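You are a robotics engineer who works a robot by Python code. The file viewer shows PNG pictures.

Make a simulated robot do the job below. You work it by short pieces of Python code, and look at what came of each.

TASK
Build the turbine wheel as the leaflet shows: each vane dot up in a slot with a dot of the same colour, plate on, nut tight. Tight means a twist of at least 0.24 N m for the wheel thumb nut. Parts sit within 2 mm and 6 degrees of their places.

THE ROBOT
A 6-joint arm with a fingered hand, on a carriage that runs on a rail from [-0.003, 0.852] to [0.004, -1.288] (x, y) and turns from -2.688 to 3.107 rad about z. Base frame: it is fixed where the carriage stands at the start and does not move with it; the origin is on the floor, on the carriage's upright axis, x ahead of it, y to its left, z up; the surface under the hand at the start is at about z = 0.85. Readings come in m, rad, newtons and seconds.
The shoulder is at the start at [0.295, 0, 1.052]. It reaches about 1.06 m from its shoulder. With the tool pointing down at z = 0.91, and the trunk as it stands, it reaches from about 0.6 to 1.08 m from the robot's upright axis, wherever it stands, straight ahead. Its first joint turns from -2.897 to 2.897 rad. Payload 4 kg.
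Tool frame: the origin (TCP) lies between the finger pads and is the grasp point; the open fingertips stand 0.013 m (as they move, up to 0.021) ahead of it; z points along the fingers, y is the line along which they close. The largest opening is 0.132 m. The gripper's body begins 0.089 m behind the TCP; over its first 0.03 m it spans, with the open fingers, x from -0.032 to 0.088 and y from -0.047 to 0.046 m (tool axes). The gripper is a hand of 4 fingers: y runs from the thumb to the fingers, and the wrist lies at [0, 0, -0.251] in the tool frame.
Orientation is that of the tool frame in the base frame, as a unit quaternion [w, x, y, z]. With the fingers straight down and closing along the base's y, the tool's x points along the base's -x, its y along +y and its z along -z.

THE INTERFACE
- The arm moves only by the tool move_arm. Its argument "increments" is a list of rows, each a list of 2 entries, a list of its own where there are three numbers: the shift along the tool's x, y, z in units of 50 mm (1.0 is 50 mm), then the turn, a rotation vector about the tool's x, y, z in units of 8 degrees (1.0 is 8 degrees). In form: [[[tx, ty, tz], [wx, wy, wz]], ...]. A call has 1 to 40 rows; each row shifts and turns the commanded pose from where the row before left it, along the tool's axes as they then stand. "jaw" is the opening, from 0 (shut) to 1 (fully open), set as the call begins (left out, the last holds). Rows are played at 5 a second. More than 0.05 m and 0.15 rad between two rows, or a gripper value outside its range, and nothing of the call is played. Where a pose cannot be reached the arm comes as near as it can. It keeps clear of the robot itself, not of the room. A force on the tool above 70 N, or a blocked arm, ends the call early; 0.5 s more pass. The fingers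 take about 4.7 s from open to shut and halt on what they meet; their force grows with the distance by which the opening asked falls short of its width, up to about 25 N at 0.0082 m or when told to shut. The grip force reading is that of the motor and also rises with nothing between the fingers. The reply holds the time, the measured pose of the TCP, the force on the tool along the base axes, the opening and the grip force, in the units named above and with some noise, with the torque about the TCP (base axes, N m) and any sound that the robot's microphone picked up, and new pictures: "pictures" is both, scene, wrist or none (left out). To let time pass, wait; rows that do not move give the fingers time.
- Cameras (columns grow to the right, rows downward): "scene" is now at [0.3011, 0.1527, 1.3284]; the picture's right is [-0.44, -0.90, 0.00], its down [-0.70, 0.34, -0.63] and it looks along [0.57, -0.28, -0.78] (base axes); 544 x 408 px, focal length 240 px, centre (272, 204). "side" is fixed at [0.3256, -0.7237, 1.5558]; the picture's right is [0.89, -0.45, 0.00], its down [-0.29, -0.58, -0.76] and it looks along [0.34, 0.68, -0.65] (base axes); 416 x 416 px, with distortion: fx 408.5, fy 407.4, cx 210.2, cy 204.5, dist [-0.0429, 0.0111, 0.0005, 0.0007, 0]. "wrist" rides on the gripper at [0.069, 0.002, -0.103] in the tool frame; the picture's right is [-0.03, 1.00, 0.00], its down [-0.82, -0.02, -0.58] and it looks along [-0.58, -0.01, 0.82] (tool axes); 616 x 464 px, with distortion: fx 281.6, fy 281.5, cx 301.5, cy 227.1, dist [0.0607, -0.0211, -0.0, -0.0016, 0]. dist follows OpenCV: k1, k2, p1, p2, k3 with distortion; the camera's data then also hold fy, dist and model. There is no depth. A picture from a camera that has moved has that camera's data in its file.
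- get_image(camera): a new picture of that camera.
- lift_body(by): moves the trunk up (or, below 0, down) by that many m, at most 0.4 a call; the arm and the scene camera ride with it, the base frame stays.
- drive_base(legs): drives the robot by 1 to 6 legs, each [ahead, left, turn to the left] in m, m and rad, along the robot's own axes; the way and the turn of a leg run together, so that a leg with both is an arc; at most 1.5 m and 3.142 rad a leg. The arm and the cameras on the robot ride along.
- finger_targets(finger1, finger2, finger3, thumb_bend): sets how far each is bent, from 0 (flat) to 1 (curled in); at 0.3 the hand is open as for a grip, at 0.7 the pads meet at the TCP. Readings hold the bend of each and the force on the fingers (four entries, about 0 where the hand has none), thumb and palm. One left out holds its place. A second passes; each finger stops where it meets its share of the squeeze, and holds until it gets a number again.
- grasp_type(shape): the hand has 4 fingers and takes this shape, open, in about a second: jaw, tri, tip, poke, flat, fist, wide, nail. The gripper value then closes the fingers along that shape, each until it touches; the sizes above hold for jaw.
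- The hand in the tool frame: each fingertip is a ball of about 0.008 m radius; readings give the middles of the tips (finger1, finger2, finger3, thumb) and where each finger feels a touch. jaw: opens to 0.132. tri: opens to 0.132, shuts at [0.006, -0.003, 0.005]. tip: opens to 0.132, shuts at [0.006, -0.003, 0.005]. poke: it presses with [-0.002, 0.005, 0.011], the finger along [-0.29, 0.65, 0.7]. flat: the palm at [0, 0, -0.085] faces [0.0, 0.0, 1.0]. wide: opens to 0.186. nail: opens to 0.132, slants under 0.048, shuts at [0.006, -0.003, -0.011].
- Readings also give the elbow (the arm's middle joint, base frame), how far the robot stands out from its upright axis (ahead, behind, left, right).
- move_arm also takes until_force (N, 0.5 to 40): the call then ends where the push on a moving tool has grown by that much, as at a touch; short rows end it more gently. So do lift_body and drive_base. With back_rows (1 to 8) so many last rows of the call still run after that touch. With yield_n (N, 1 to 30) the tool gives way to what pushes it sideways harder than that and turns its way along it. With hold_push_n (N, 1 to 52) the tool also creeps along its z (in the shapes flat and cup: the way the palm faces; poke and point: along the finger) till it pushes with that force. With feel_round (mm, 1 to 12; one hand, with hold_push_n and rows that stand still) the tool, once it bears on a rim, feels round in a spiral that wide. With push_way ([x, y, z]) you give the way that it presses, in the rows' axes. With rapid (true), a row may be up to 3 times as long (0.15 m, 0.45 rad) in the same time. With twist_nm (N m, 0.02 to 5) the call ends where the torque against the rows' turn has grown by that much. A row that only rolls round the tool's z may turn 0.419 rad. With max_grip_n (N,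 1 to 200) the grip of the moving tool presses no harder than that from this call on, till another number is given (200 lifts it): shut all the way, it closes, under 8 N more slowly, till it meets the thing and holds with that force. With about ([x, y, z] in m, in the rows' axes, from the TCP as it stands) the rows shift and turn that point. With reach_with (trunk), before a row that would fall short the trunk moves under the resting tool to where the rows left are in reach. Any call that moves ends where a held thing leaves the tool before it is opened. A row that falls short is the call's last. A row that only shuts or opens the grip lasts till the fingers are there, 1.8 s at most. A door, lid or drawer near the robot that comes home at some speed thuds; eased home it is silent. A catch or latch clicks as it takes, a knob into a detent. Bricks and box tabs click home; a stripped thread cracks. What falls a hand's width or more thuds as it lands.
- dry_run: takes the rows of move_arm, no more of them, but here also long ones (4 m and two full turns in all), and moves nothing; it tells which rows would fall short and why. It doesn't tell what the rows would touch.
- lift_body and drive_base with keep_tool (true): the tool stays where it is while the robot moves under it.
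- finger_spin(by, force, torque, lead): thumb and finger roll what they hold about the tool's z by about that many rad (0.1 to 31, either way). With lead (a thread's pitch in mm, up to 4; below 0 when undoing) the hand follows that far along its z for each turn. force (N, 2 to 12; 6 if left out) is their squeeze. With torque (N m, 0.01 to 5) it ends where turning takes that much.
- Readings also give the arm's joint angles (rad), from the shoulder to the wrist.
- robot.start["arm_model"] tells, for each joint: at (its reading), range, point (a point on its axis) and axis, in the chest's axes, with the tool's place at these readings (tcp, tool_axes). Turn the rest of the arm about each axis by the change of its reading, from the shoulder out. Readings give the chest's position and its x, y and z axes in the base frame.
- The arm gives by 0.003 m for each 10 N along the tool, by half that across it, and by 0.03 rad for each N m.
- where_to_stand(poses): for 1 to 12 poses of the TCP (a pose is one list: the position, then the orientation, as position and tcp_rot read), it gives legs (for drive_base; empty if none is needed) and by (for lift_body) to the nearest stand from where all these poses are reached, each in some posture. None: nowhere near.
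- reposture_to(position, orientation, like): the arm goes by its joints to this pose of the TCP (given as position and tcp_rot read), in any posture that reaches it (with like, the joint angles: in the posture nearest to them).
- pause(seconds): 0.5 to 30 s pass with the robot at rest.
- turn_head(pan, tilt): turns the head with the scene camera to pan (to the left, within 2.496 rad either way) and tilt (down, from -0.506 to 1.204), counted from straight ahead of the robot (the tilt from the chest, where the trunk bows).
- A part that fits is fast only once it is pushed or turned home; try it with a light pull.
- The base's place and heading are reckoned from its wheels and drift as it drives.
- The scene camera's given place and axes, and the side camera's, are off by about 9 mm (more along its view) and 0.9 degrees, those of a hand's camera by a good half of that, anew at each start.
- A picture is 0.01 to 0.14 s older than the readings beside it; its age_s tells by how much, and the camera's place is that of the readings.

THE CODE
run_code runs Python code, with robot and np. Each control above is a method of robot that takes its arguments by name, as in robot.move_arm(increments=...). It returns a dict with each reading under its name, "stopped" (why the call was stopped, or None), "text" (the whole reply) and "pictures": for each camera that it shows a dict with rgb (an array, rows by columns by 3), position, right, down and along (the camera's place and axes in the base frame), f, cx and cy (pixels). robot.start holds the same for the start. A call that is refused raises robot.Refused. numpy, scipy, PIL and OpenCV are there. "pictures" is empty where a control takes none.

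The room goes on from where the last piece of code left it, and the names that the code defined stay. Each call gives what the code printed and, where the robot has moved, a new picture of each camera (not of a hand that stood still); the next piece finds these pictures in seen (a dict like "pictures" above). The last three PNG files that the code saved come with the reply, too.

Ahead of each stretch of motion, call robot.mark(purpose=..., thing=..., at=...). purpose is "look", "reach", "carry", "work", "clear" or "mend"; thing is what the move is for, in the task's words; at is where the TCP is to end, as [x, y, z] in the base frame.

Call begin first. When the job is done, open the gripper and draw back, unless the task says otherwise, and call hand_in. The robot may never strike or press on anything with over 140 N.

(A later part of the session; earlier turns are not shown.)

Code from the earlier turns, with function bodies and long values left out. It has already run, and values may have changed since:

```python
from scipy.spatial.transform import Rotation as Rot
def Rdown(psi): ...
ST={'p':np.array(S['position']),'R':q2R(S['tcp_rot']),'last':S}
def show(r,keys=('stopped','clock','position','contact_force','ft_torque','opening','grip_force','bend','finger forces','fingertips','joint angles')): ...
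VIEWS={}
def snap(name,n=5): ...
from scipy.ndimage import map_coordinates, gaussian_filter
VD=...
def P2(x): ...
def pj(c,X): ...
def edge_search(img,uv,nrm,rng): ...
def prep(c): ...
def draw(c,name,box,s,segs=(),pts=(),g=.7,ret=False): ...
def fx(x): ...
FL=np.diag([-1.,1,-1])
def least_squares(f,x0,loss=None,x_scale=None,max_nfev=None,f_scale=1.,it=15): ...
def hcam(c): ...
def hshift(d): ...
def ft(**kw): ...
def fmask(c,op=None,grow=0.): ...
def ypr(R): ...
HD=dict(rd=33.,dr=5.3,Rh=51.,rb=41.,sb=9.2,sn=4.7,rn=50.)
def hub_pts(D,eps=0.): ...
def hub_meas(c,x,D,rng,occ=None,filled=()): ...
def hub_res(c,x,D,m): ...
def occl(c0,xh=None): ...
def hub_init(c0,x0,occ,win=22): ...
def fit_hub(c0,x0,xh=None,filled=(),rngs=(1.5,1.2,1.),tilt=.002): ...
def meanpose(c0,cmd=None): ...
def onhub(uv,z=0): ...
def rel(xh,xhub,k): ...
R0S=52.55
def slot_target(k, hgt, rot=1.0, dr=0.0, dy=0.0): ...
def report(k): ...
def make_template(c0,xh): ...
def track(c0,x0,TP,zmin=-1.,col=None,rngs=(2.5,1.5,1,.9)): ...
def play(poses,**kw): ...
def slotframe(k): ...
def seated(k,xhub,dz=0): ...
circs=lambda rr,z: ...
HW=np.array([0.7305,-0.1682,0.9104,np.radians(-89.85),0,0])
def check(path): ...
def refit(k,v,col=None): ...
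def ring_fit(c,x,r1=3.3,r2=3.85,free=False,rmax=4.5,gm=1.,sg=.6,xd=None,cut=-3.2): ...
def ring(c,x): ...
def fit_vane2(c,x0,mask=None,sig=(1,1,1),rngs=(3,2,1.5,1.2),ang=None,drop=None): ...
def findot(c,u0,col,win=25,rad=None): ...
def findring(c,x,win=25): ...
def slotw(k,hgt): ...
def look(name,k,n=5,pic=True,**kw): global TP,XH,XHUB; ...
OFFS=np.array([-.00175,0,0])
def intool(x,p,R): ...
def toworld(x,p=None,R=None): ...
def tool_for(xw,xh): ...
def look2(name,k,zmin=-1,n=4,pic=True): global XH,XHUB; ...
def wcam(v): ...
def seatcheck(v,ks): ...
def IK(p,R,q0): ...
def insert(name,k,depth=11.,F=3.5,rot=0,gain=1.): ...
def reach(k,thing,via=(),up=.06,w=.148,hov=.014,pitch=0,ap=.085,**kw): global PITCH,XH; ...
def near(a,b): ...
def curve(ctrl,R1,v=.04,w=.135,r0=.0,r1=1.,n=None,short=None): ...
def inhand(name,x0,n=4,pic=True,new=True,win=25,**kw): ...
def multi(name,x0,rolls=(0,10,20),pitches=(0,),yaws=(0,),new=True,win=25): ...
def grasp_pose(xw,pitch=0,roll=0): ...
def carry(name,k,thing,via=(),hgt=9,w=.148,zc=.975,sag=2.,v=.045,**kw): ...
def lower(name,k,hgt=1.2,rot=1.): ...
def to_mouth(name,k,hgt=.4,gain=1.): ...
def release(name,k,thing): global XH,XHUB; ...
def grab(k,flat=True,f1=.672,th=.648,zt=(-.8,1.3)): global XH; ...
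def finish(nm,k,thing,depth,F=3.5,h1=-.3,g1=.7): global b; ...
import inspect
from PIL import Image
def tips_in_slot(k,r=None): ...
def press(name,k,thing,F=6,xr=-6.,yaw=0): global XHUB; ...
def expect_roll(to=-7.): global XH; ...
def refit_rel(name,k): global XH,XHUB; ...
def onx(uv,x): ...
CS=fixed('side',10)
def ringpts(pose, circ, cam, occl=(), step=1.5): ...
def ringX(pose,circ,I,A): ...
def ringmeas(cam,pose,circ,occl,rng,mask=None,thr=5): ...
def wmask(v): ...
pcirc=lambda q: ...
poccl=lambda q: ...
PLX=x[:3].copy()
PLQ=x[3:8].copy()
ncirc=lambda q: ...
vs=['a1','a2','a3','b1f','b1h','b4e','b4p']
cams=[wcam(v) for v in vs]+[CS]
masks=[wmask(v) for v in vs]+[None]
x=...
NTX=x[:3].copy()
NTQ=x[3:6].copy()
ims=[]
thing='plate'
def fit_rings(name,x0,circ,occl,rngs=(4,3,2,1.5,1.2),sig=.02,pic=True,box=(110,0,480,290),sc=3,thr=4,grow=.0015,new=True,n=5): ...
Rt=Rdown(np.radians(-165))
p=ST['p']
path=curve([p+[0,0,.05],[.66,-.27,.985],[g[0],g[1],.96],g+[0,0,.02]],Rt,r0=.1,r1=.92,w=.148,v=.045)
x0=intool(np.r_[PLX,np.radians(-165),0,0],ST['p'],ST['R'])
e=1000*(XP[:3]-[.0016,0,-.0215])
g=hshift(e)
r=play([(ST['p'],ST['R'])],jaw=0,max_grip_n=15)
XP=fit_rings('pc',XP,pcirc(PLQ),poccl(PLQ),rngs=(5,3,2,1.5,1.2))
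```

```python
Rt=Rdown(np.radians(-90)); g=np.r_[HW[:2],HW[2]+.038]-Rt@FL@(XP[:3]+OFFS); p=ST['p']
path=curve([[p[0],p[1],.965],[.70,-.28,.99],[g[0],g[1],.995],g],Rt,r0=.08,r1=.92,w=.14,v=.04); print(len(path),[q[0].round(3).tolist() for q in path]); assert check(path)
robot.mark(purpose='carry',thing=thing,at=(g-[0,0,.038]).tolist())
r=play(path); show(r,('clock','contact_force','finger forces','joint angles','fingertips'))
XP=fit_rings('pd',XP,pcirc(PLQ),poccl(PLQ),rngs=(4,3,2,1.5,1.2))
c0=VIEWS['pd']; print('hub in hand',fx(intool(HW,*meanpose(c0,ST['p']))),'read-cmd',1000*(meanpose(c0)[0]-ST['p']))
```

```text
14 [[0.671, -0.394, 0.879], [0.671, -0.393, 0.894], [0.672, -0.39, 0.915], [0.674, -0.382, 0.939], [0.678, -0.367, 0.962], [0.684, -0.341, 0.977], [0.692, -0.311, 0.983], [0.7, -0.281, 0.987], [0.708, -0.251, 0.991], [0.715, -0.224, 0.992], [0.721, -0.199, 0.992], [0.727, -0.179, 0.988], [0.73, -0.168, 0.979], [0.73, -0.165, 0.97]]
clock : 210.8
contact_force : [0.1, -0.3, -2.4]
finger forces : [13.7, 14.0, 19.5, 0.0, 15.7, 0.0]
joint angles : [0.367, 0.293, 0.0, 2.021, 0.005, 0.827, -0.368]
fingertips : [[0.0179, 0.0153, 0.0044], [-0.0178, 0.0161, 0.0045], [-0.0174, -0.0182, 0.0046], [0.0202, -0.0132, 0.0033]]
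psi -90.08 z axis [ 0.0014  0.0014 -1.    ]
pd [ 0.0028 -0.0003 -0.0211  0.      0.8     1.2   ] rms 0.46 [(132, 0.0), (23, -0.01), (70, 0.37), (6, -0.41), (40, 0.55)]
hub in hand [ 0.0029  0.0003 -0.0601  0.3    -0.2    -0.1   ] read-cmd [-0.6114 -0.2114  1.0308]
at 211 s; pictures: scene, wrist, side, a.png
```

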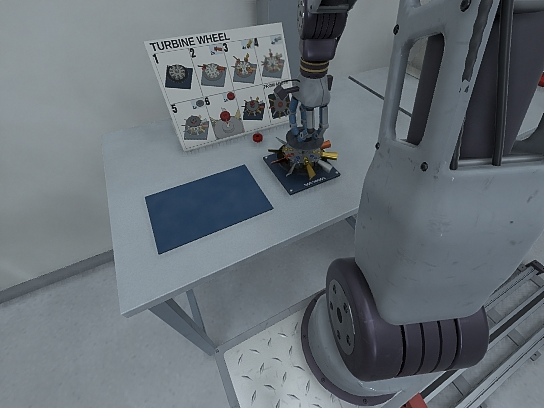

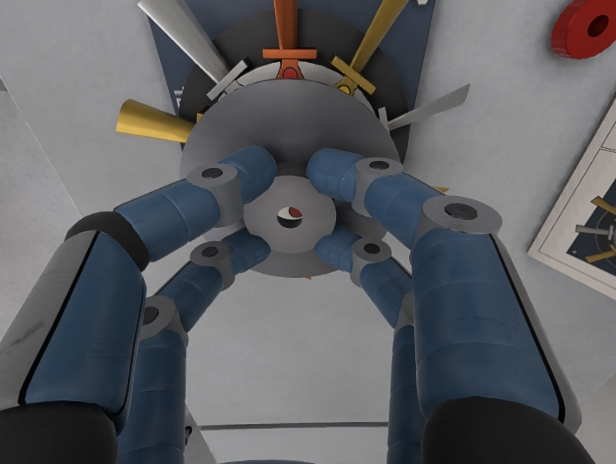

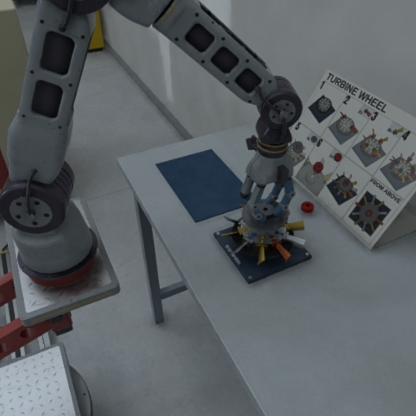

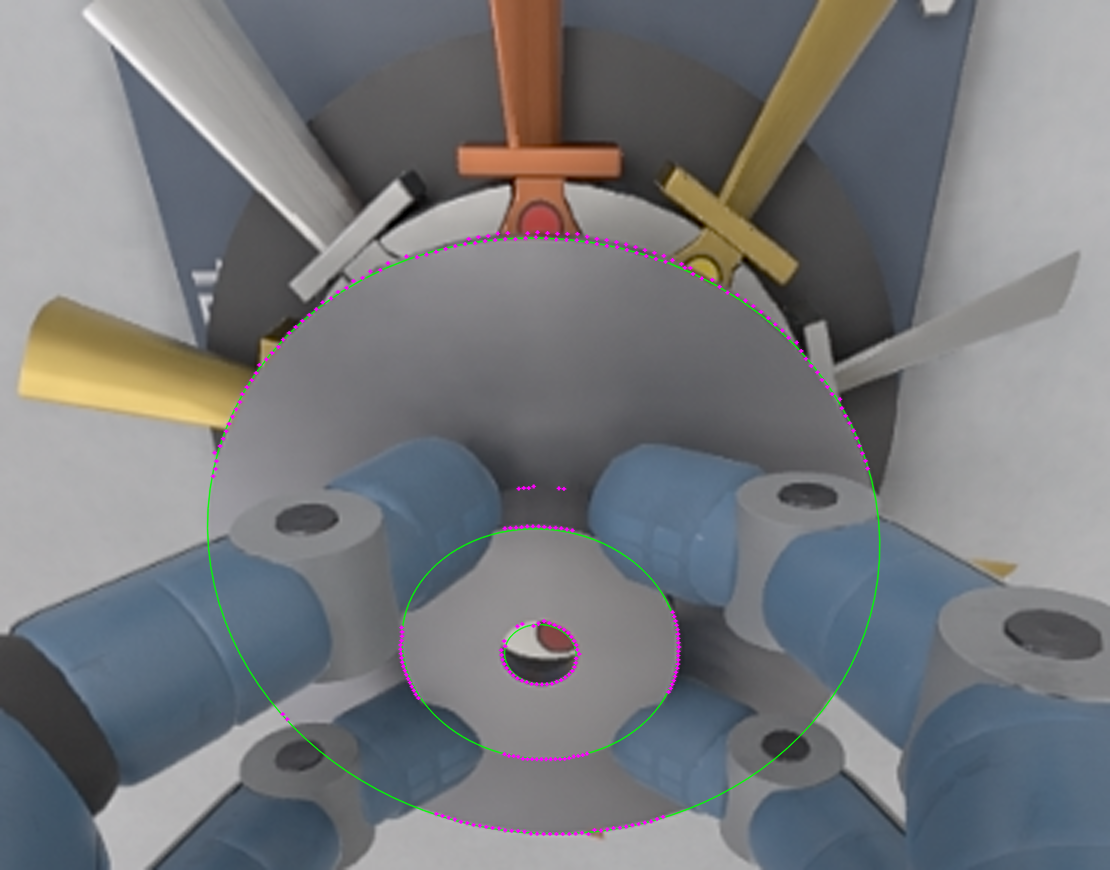

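```python
def hub_under(name,xp,x0,rngs=(2.5,1.5,1.2),zs=.0005):
    c0=VIEWS[name]; h=hcam(c0); fm=fmask(c0,grow=.002); o=np.array(h['position'])
    P=[];T=[];W=[]
    for k in range(10):
        Rk=Rot.from_euler('z',36*k,degrees=True).as_matrix()
        for a in np.radians(np.arange(10,26.1,1)): P.append(Rk@[.0518*np.cos(a),.0518*np.sin(a),0]); T.append(Rk@[-np.sin(a),np.cos(a),0]); W.append(1)
        for y in (-11,-10,-9,-8,8,9,10,11): P.append(Rk@np.array([R0S+VD['tp']+.2,y,-.8])/1000); T.append(Rk@[0,1,0]); W.append(.4)
        for sy in (-1,1):
            for xx in (.8,1.4,2,2.6,3.2): P.append(Rk@np.array([R0S+xx,sy*VD['wp'],-.8])/1000); T.append(Rk@[1,0,0]); W.append(.7)
    P,T,W=map(np.array,(P,T,W)); x=np.array(x0,float)
    for rng in rngs:
        p,R=P2(x); X=P@R.T+p; uv=pj(h,X); t=pj(h,X+1e-4*T@R.T)-uv; t/=np.linalg.norm(t,axis=1)[:,None]; n=np.c_[t[:,1],-t[:,0]]
        ok=fm(uv,X)&(uv[:,1]>4)
        if xp is not None:
            for zz in (0,.0037):
                Q=X+(o-X)*((xp[2]+zz-X[:,2])/(o[2]-X[:,2]))[:,None]; ok&=np.linalg.norm(Q[:,:2]-xp[:2],axis=1)>.0527
        off,g=edge_search(prep(c0),uv[ok],n[ok],rng); i=np.where(ok)[0][g>6]; m=(uv[ok]+n[ok]*off[:,None])[g>6]
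        def f(y):
            p,R=P2(np.r_[y,x0[4:]]); return np.r_[((pj(h,P[i]@R.T+p)-m)*n[i]).sum(1)*W[i]/1.5,(y[2]-x0[2])/zs,(y[3]-x0[3])/.003,(y[:2]-x0[:2])/.002]
        s=least_squares(f,x[:4],loss='soft_l1',f_scale=.4); x[:4]=s.x
    draw(h,'b.png',(170,20,430,160),5,pts=[(pj(h,P[i]@P2(x)[1].T+x[:3]),(0,255,0)),(m,(255,0,255))]); print('hub',fx(x),len(i)); return x
XHB=hub_under('pd',XP,intool(HW,*meanpose(VIEWS['pd'],ST['p'])))
def perr(XP,XHB,z=.012):
    p,R=P2(XHB); a,A=P2(XP); e=1000*R.T@(a+A@[0,0,z]-p); print('hole rel. stud axis',e.round(2),'tilt',np.degrees(R.T@A[:,2])[:2].round(2)); return e
e=perr(XP,XHB)
```

```text
hub [ 0.0024  0.0004 -0.0601  0.3    -0.2    -0.1   ] 88
hole rel. stud axis [ 0.69 -1.07 50.93] tilt [ 0.99 -1.37]
at 211 s; pictures: b.png
```

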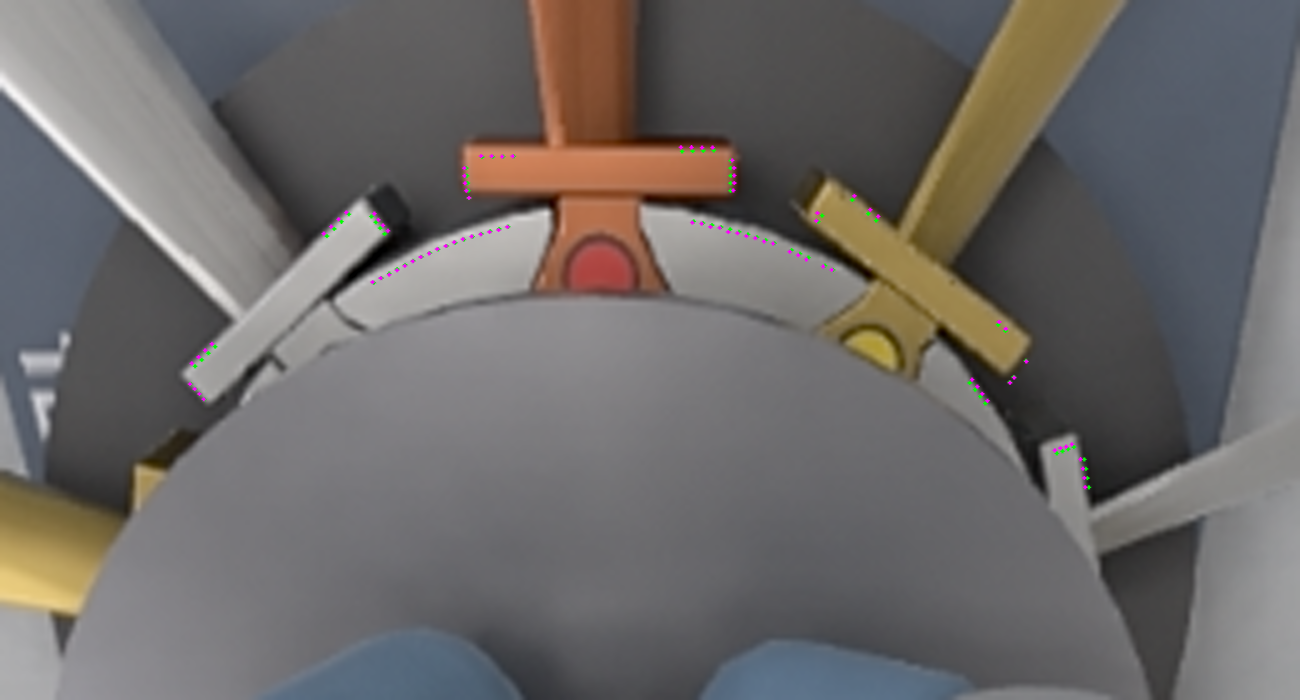

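```python
src=inspect.getsource(hub_under).replace("g>6","g>22"); exec(src)
XHB=hub_under('pd',XP,intool(HW,*meanpose(VIEWS['pd'],ST['p'])),rngs=(5,3,1.5,1.2)); e=perr(XP,XHB)
print(HD)
h=hcam(VIEWS['pd']); a=np.linspace(0,6.3,40); 
```

```text
hub [ 0.0016  0.0002 -0.0601  0.3    -0.2    -0.1   ] 89
hole rel. stud axis [ 1.46 -0.9  50.93] tilt [ 0.99 -1.37]
{'rd': 33.0, 'dr': np.float64(5.356690369018629), 'Rh': np.float64(51.84032782674549), 'rb': np.float64(40.74001515063635), 'sb': np.float64(8.849723396881437), 'sn': np.float64(4.188751174764067), 'rn': 50.2}
at 211 s; pictures: b.png
```

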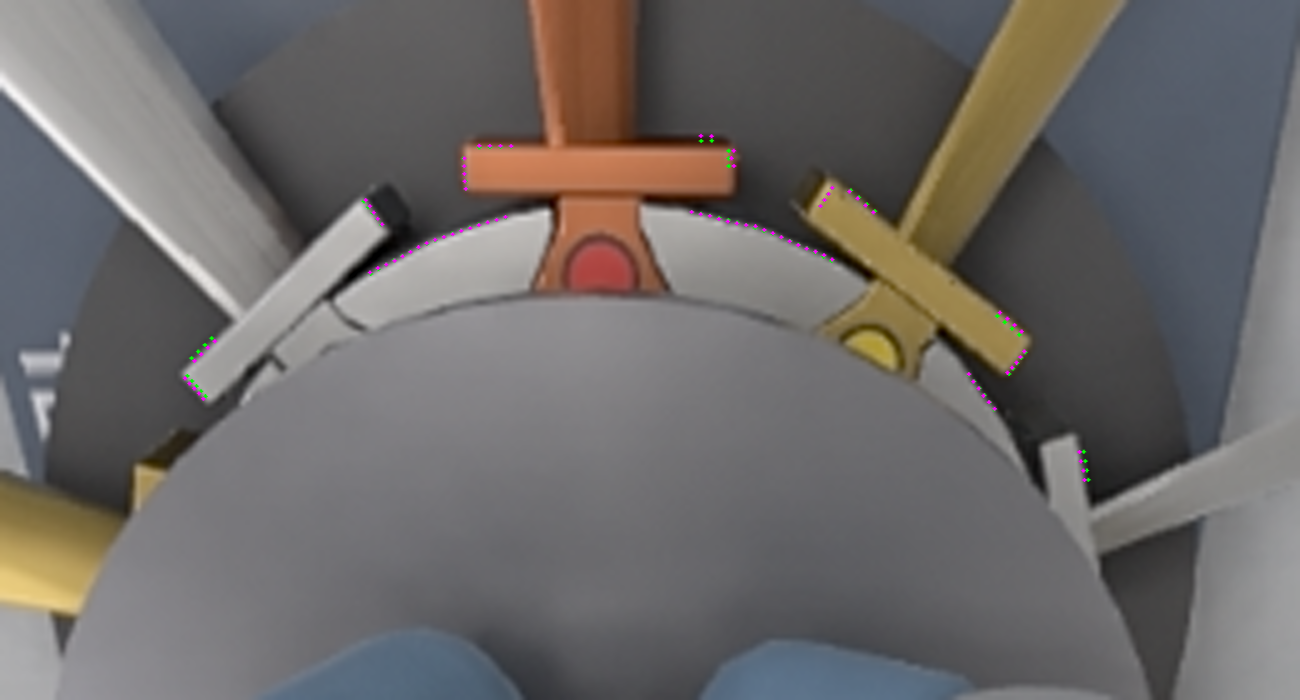

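```python
def level_move(XO,d,zp,gain=1.):
    # shift by d (mm, hand axes) and make the held thing's axis vertical, turning about its point at height zp
    a,A=P2(XO); H_=ST['R']@FL; c=ST['p']+H_@(a+OFFS+A@[0,0,zp]); ax=H_@A[:,2]; dR=Rot.from_rotvec(gain*np.cross(ax,[0,0,1])).as_matrix()
    Hh=Rot.from_euler('z',ypr(ST['R'])[0]).as_matrix()
    return c+Hh@np.array(d)/1000+dR@(ST['p']-c),dR@ST['R']
g,Rt=level_move(XP,[-.9,.8,-16.3],.012,.8)
r=play([(g+[0,0,.012],Rt),(g+[0,0,.007],Rt),(g+[0,0,.003],Rt),(g,Rt)],until_force=4); show(r,('clock','contact_force','finger forces','fingertips'))
XP=fit_rings('pe',XP,pcirc(PLQ),poccl(PLQ),rngs=(3,2,1.5,1.2),pic=False)
XHB=hub_under('pe',XP,intool(HW,*meanpose(VIEWS['pe'],ST['p'])),rngs=(5,3,1.5,1.2)); e=perr(XP,XHB)
h=hcam(VIEWS['pe']); u=pj(h,XP[:3]+[0,0,.0177])[0]; draw(h,'a.png',(u[0]-22,u[1]-22,u[0]+22,u[1]+22),18,g=.8)
```

```text
clock : 212.0
contact_force : [-0.6, 0.1, -2.0]
finger forces : [13.7, 14.0, 19.5, 0.1, 15.7, 0.1]
fingertips : [[0.0179, 0.0153, 0.0044], [-0.0178, 0.0161, 0.0045], [-0.0174, -0.0182, 0.0046], [0.0202, -0.0132, 0.0033]]
psi -90.16 z axis [-0.017  -0.0085 -0.9998]
pe [ 0.0027 -0.0003 -0.021   0.      1.      1.4   ] rms 0.45 [(134, -0.01), (22, -0.0), (70, 0.36), (9, -0.14), (43, 0.41)]
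hub [ 0.0021 -0.001  -0.0435  0.3     0.5     1.    ] 87
hole rel. stud axis [ 0.52  1.03 34.49] tilt [ 0.46 -0.37]
at 212 s; pictures: scene, wrist, side, b.png, a.png
```

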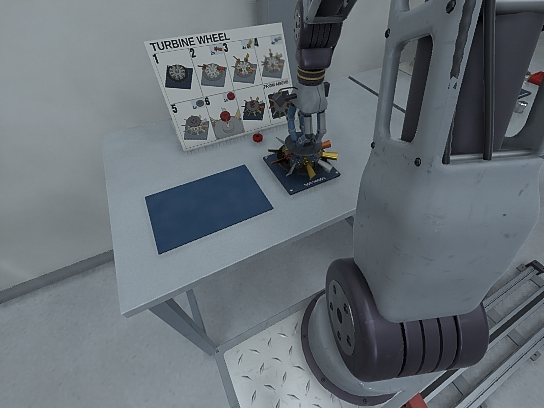

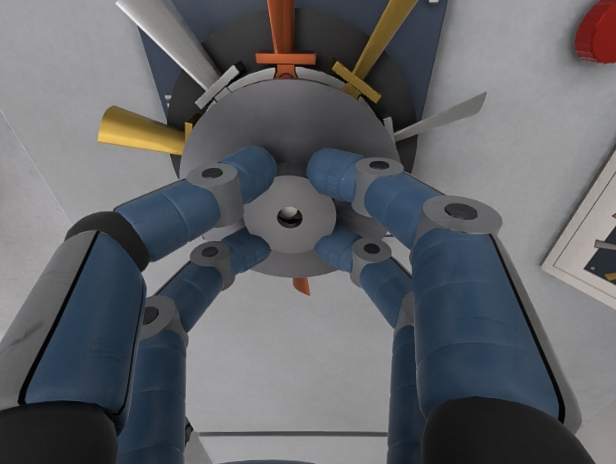

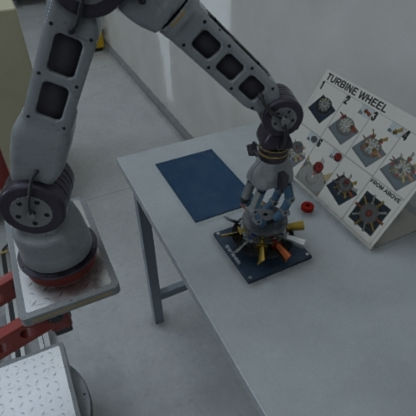

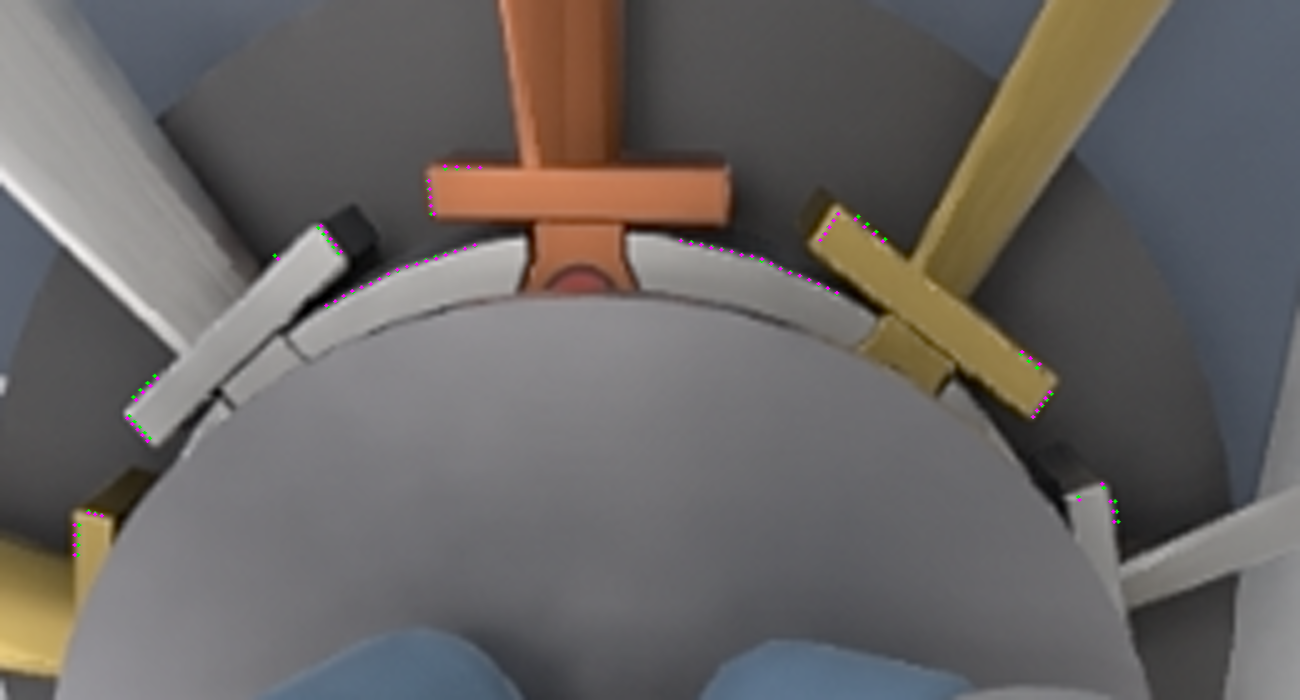

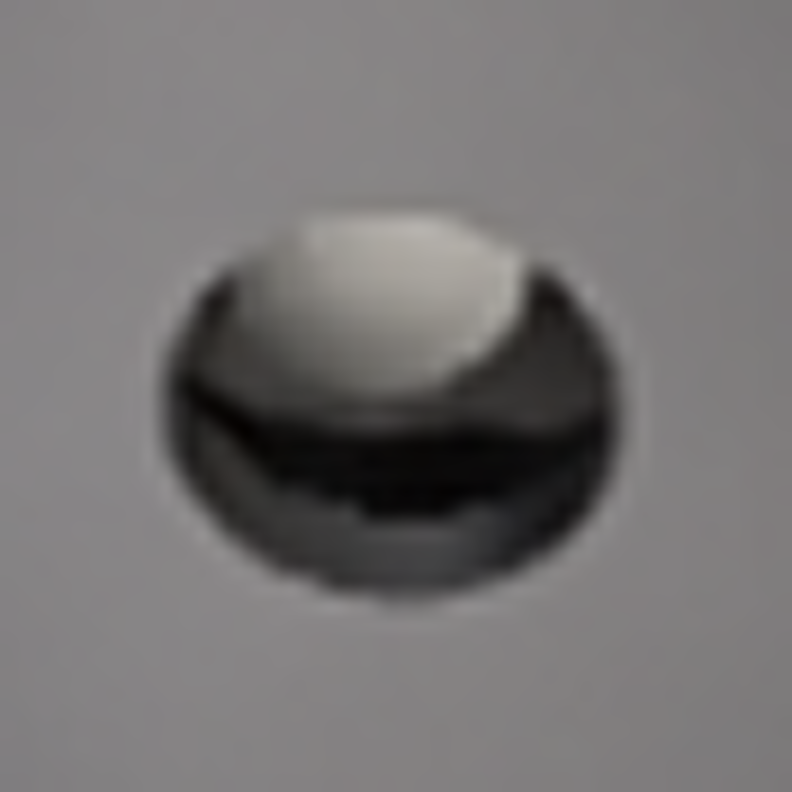

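```python
g,Rt=level_move(XP,[.25,-.55,0],.012,.5)
r=play([(g-[0,0,z/1000],Rt) for z in (.7,3,6,10,14,18,21,23,25)],until_force=6); show(r,('clock','contact_force','finger forces','fingertips','position'))
XP=fit_rings('pf',XP,pcirc(PLQ)[:4],poccl(PLQ),rngs=(3,2,1.5,1.2),pic=True)
XHB=intool(HW,*meanpose(VIEWS['pf'])); e=perr(XP,XHB,0)
```

```text
>> stopped in row 9: the force on the tool changed by as much as was asked; the commanded pose now lies on the row's line, as far along as the tool got
clock : 214.6
contact_force : [-1.2, 0.3, 0.0]
finger forces : [14.5, 14.8, 20.6, 0.0, 17.1, 0.1]
fingertips : [[0.0175, 0.0143, 0.0041], [-0.0178, 0.0161, 0.0045], [-0.0174, -0.0182, 0.0046], [0.02, -0.0112, 0.0034]]
position : [0.7318, -0.1659, 0.9313]
psi -90.16 z axis [-0.0198 -0.0085 -0.9998]
pf [ 0.0023 -0.0007 -0.0202  0.      0.8     1.1   ] rms 0.45 [(122, -0.04), (18, 0.43), (71, 0.15), (2, -0.78)]
hole rel. stud axis [-0.7  -0.34  0.44] tilt [ 0.28 -0.02]
at 215 s; pictures: scene, wrist, side, a.png
```

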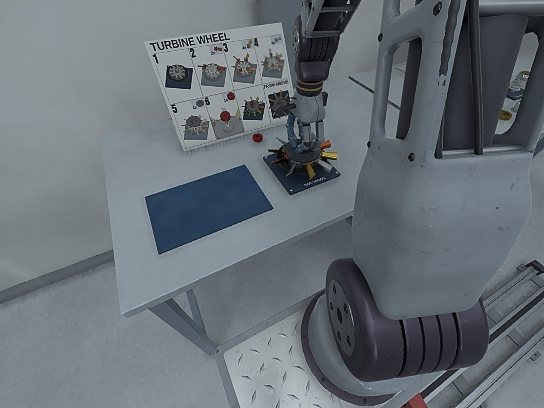

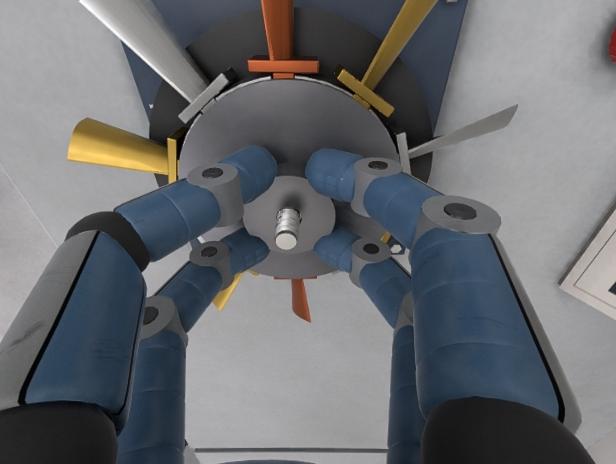

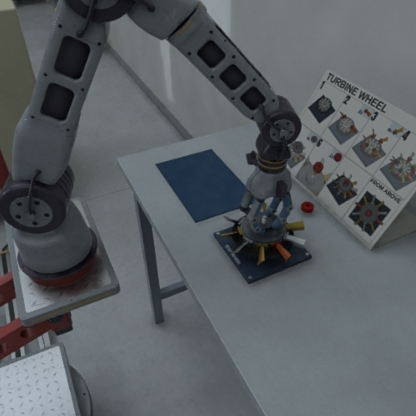

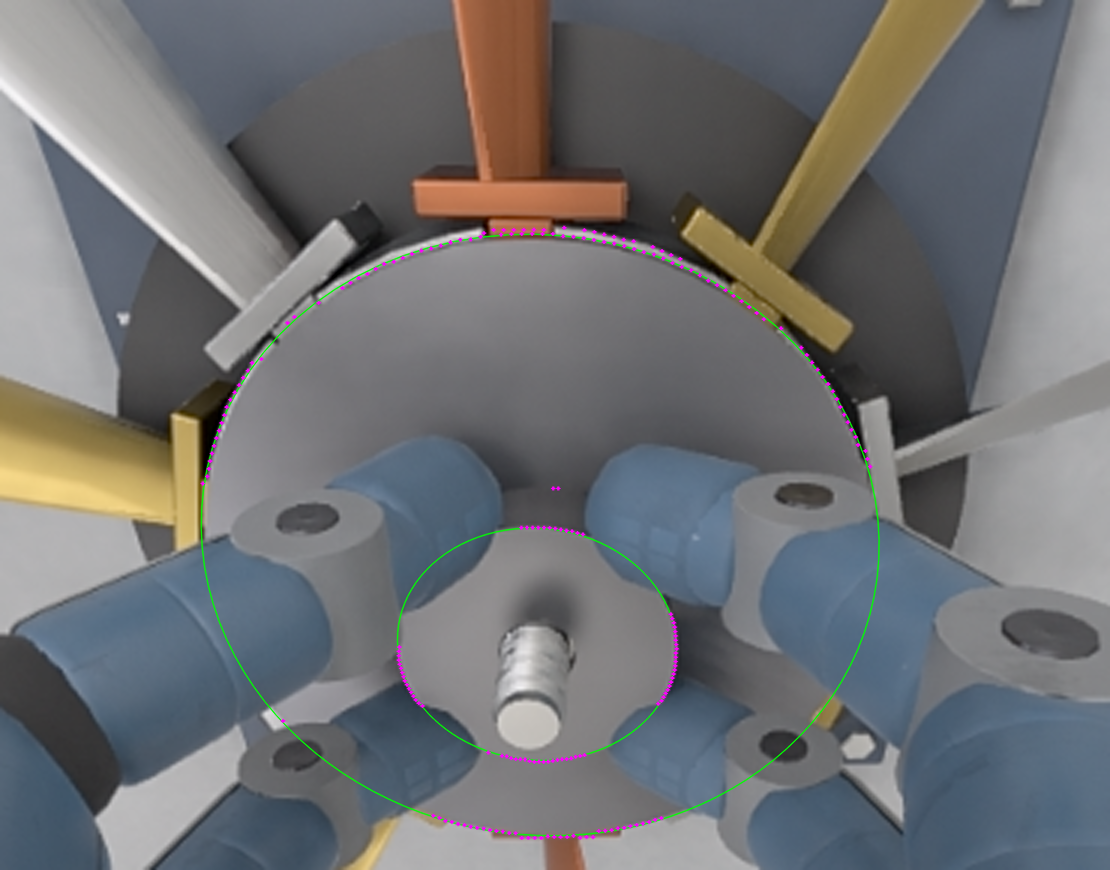

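```python
p=ST['p'].copy(); robot.mark(purpose='clear',thing='plate',at=(p+[0,0,.04]).tolist())
r=play([(p,ST['R'])],jaw=.28); show(r,('clock','contact_force','finger forces','fingertips'))
assert max(r['finger forces'])<3
thing='wheel thumb nut'; g=np.array([.906,-.1065,.8688]); Rt=Rdown(np.radians(-15))
path=curve([p+[0,0,.06],[.79,-.146,.99],[g[0],g[1],.965],g+[0,0,.021]],Rt,r0=.12,r1=.95,w=.148,v=.045); print(len(path),[q[0].round(3).tolist() for q in path]); assert check(path)
robot.mark(purpose='reach',thing=thing,at=g.tolist())
r=play(path); show(r,('clock','contact_force','joint angles','fingertips'))
NTQ=np.array([.016,.005,.0125]); x0=intool(np.r_[.906,-.1065,.867,np.radians(-15),0,0],ST['p'],ST['R']); print(fx(x0))
XN=fit_rings('na',x0,ncirc(NTQ),(),rngs=(6,4,3,2,1.5,1.2),sig=.003,box=(200,100,400,270),sc=5,thr=8)
```

```text
clock : 215.8
contact_force : [-0.3, -0.1, 3.4]
finger forces : [2.3, 0.2, 0.1, 0.0, 0.0, 0.1]
fingertips : [[0.0183, 0.0265, 0.005], [-0.0178, 0.0275, 0.0043], [-0.0186, -0.0274, 0.005], [0.0186, -0.0261, 0.005]]
psi -90.24 z axis [-0.0156 -0.007  -0.9999]
13 [[0.731, -0.165, 0.94], [0.733, -0.164, 0.955], [0.738, -0.162, 0.975], [0.756, -0.157, 0.99], [0.782, -0.148, 0.989], [0.81, -0.139, 0.985], [0.838, -0.129, 0.98], [0.865, -0.12, 0.972], [0.887, -0.113, 0.956], [0.899, -0.109, 0.934], [0.904, -0.107, 0.914], [0.906, -0.107, 0.899], [0.906, -0.106, 0.89]]
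clock : 218.9
contact_force : [-0.4, -0.1, -0.2]
joint angles : [0.175, 0.702, 0.0, 1.557, 0.003, 0.883, -1.485]
fingertips : [[0.0183, 0.0265, 0.005], [-0.0174, 0.0262, 0.0048], [-0.0186, -0.0274, 0.005], [0.0186, -0.0261, 0.005]]
psi -15.06 z axis [-0.0015  0.0042 -1.    ]
[ 0.0018  0.     -0.0228 -0.      0.      0.    ]
na [ 0.0015 -0.0002 -0.0234  0.     -3.4     0.    ] rms 1.43 [(132, 0.11), (38, 0.17), (39, -0.23)]
at 219 s; pictures: scene, wrist, side, a.png
```

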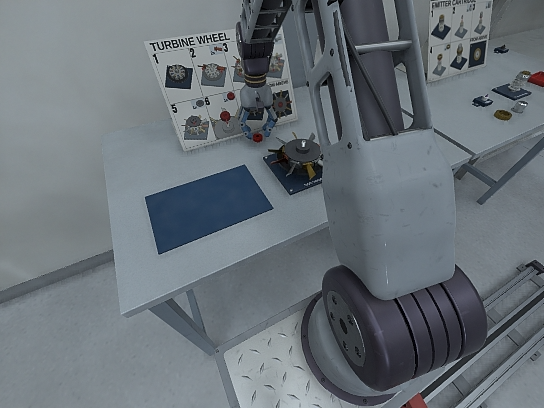

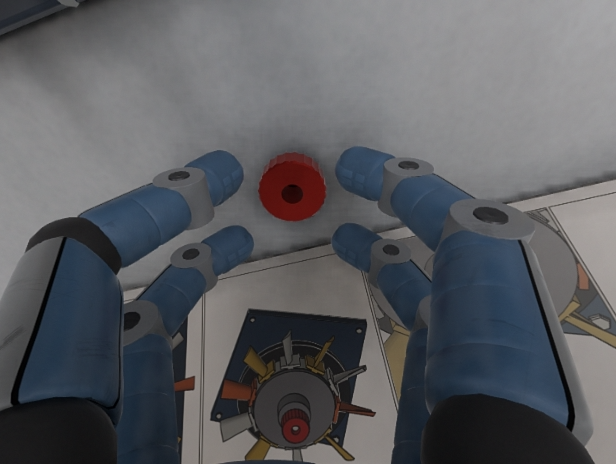

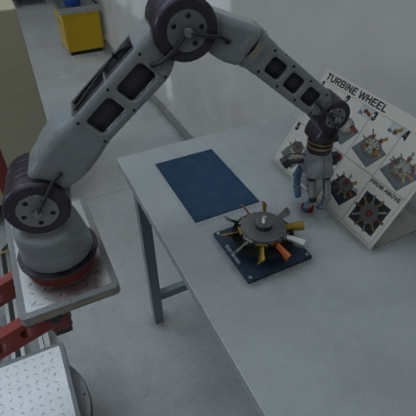

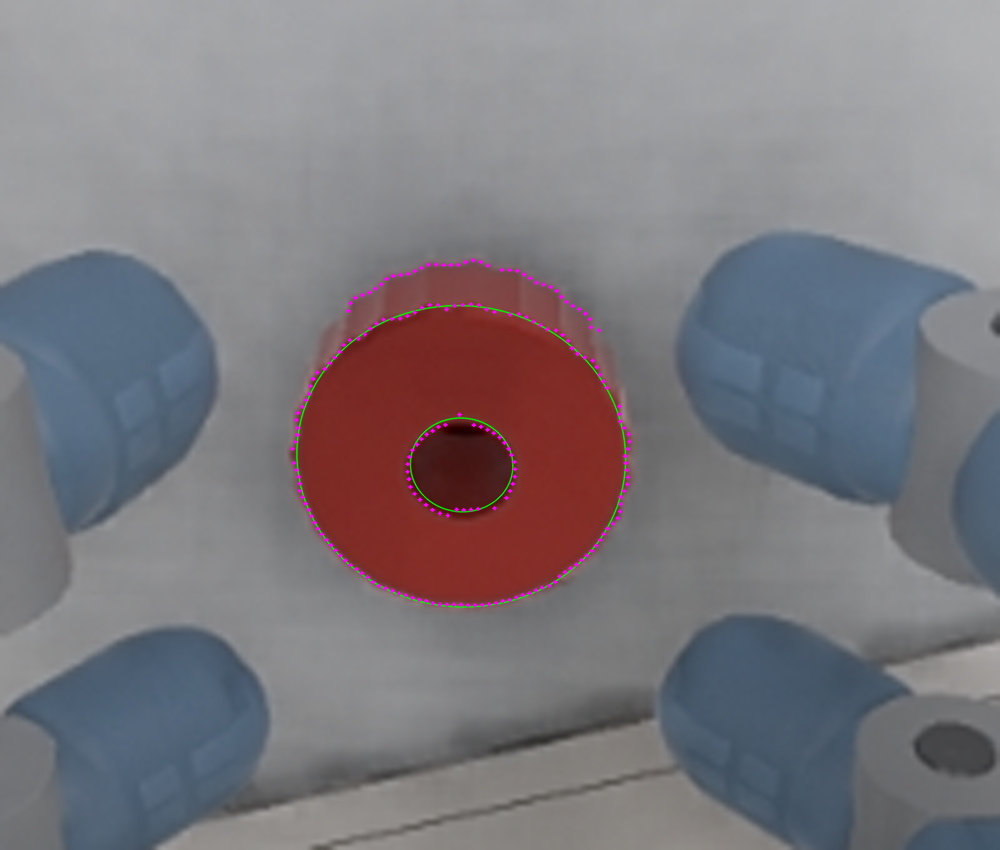

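```python
ncirc=lambda q:[(q[0],-q[3],'all'),(q[1],0,'all'),(q[0],-q[2],'near')]
c0=VIEWS['na']; h=hcam(c0); t=intool(np.r_[.906,-.1065,.867,np.radians(-15),0,0],*meanpose(c0))
y=np.array([.002,0,.0161,.0051,.0115,.0007])
for rng in (2,1.5,1.2,1.2):
    I,A,uv,nn=ringmeas(h,np.r_[y[:2],-.0228,0,t[4:]],ncirc(y[2:]),(),rng,None,8)
    s=least_squares(lambda y:((pj(h,ringX(np.r_[y[:2],-.0228,0,t[4:]],ncirc(y[2:]),I,A))-uv)*nn).sum(1),y,loss='soft_l1',f_scale=.4); y=s.x; print(y,np.sqrt(np.mean(s.fun**2)))
NTQ=y[2:].copy(); XN=fit_rings('na',np.r_[y[:2],-.0228,0,t[4:]],ncirc(NTQ),(),rngs=(1.5,1.2),sig=.05,box=(240,135,345,235),sc=9,thr=8,new=False)
```

```text
[ 0.0018 -0.0002  0.0163  0.0052  0.0121  0.0011] 0.5076351592635757
[ 0.0018 -0.0002  0.0164  0.0052  0.0121  0.0012] 0.30532903499982256
[ 0.0018 -0.0002  0.0164  0.0052  0.0121  0.0012] 0.3008016039122374
[ 0.0018 -0.0002  0.0164  0.0052  0.0121  0.0012] 0.30084595151641197
na [ 0.0018 -0.0002 -0.0229  0.     -0.3     0.1   ] rms 0.30 [(138, -0.01), (44, -0.01), (44, 0.07)]
at 219 s; pictures: a.png
```

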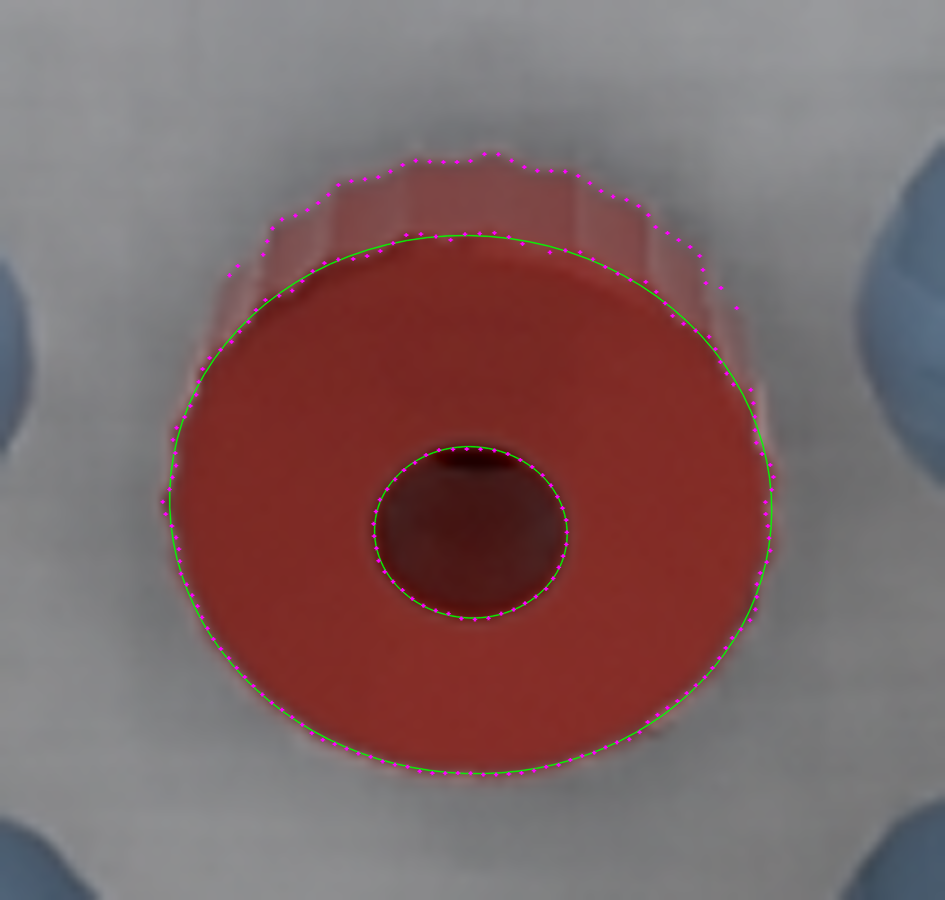

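```python
g=hshift(np.array([0,-.2,-21.5]))
r=play(curve([g+[0,0,.008],g],ST['R'],n=3),jaw=.22); show(r,('clock','contact_force','finger forces','position'))
XN=fit_rings('nb',np.r_[.0018,0,-.0014,0,0,0],ncirc(NTQ),(),rngs=(5,3,2,1.5,1.2),sig=.05,box=(200,120,400,290),sc=5,thr=8)
assert abs(XN[0]-.0018)<.0015 and abs(XN[1])<.002 and abs(XN[2]+.0014)<.002
r=play([(ST['p'],ST['R'])],jaw=0,max_grip_n=8); show(r,('clock','contact_force','finger forces','fingertips','touch','opening','grip_force'))
XN=fit_rings('nc',XN,ncirc(NTQ),(),rngs=(5,3,2,1.5,1.2),sig=.05,box=(200,120,400,290),sc=5,thr=8,grow=0)
```

```text
clock : 219.9
contact_force : [0.1, -0.9, 0.3]
finger forces : [0.1, 0.1, 0.1, 0.0, 0.0, 0.0]
position : [0.9072, -0.1067, 0.8693]
psi -15.17 z axis [ 0.0005  0.004  -1.    ]
nb [ 0.0009 -0.     -0.0011  0.     -0.8    -0.3   ] rms 0.36 [(155, -0.06), (51, -0.0), (44, 0.16)]
clock : 221.7
contact_force : [0.2, 0.2, 0.7]
finger forces : [7.4, 4.7, 4.2, 0.0, 4.2, 0.1]
fingertips : [[0.019, 0.0142, 0.0054], [-0.0176, 0.0096, 0.0038], [-0.0184, -0.0093, 0.0043], [0.0192, -0.0129, 0.0049]]
touch : [[0.014, 0.0111, 0.0056], [-0.0136, 0.0092, 0.0041], [-0.0137, -0.0069, 0.0053], [0.0135, -0.0092, 0.0051]]
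opening : 0.0116
grip_force : 5.8
psi -15.17 z axis [ 0.0005  0.004  -1.    ]
nc [ 0.0001  0.0007 -0.0011  0.     -1.4     0.4   ] rms 0.37 [(106, -0.09), (51, 0.03), (14, 0.41)]
at 222 s; pictures: scene, wrist, side, a.png
```

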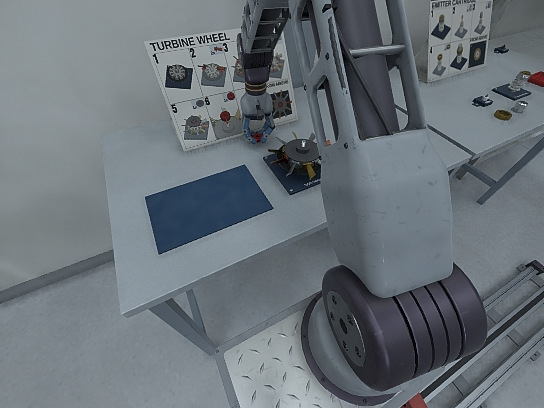

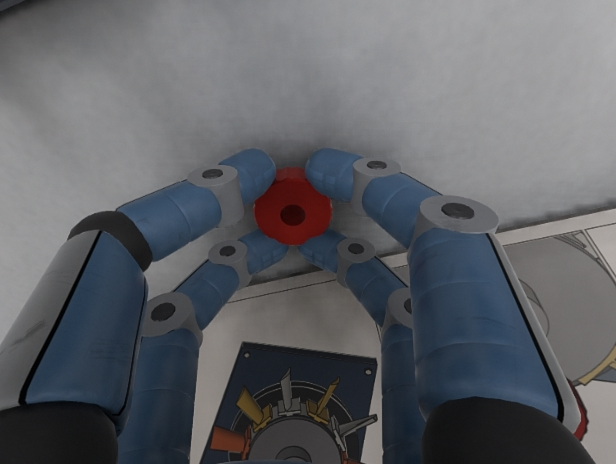

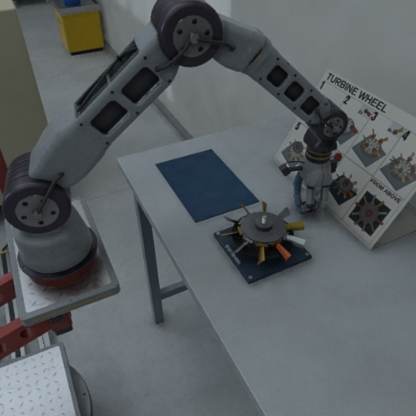

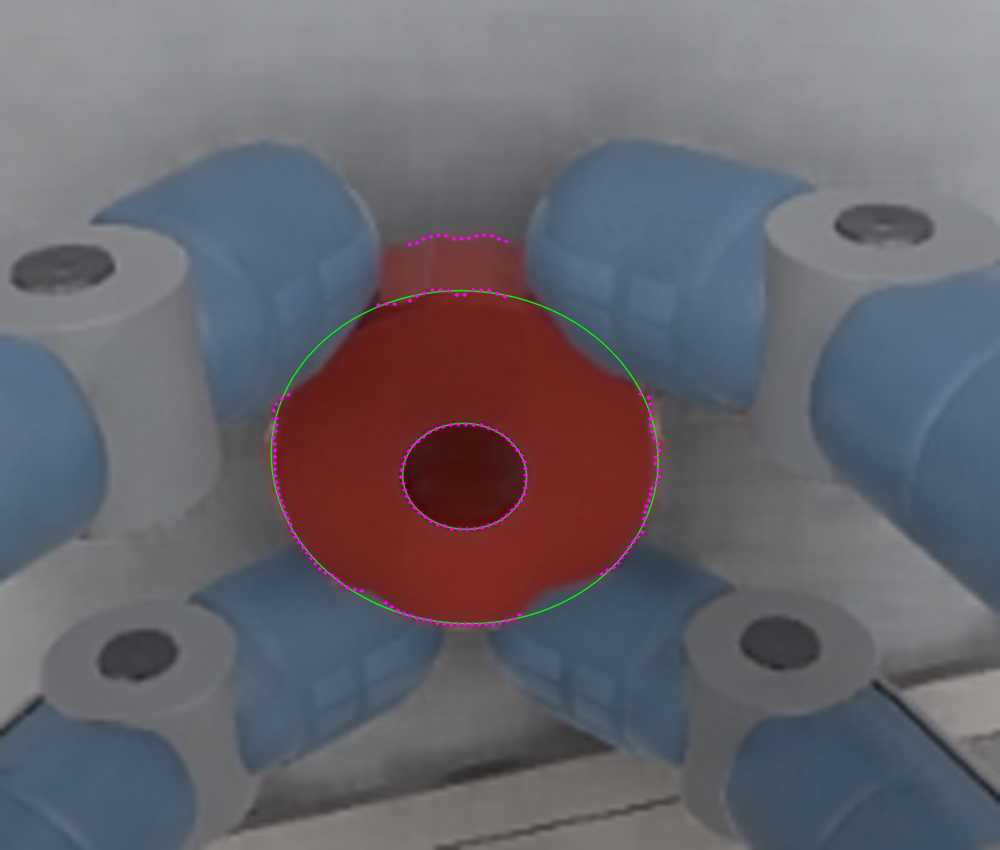

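```python
Rt=Rdown(np.radians(52)); g=np.r_[HW[:2],HW[2]+.033+.0245]-Rt@FL@(XN[:3]+OFFS); p=ST['p']
path=curve([[p[0],p[1],.965],[.82,-.136,.99],[g[0],g[1],.992],g],Rt,r0=.08,r1=.92,w=.14,v=.04); print(len(path),[q[0].round(3).tolist() for q in path]); assert check(path)
robot.mark(purpose='carry',thing=thing,at=(g-[0,0,.007]).tolist())
r=play(path); show(r,('clock','contact_force','finger forces','joint angles','fingertips','opening','grip_force'))
XN=fit_rings('nd',XN,ncirc(NTQ),(),rngs=(4,3,2,1.5,1.2),sig=.05,box=(200,100,400,290),sc=5,thr=8,grow=0)
c0=VIEWS['nd']; print('hub in hand',fx(intool(HW,*meanpose(c0,ST['p']))),'read-cmd',1000*(meanpose(c0)[0]-ST['p']))
```

```text
12 [[0.906, -0.107, 0.878], [0.905, -0.107, 0.895], [0.902, -0.108, 0.918], [0.895, -0.11, 0.944], [0.879, -0.116, 0.968], [0.852, -0.125, 0.98], [0.823, -0.135, 0.987], [0.795, -0.145, 0.99], [0.769, -0.153, 0.991], [0.747, -0.16, 0.988], [0.734, -0.165, 0.978], [0.732, -0.166, 0.969]]
clock : 224.6
contact_force : [0.3, -0.4, 0.3]
finger forces : [10.0, 11.0, 6.3, 0.1, 7.0, 0.1]
joint angles : [0.367, 0.302, 0.0, 2.012, 0.002, 0.831, -2.845]
fingertips : [[0.019, 0.0142, 0.0054], [-0.0176, 0.0096, 0.0038], [-0.0184, -0.0093, 0.0043], [0.0191, -0.0126, 0.004]]
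opening : 0.0111
grip_force : 5.2
psi 51.95 z axis [-0.0035  0.0027 -1.    ]
nd [-0.0005  0.0004 -0.0003  0.     -0.2    -0.    ] rms 0.32 [(100, 0.02), (52, -0.14), (14, 0.04)]
hub in hand [   0.0013    0.0008   -0.0587 -141.7      -0.2       0.2   ] read-cmd [-0.69   -1.9553  0.1818]
at 225 s; pictures: scene, wrist, side, a.png
```

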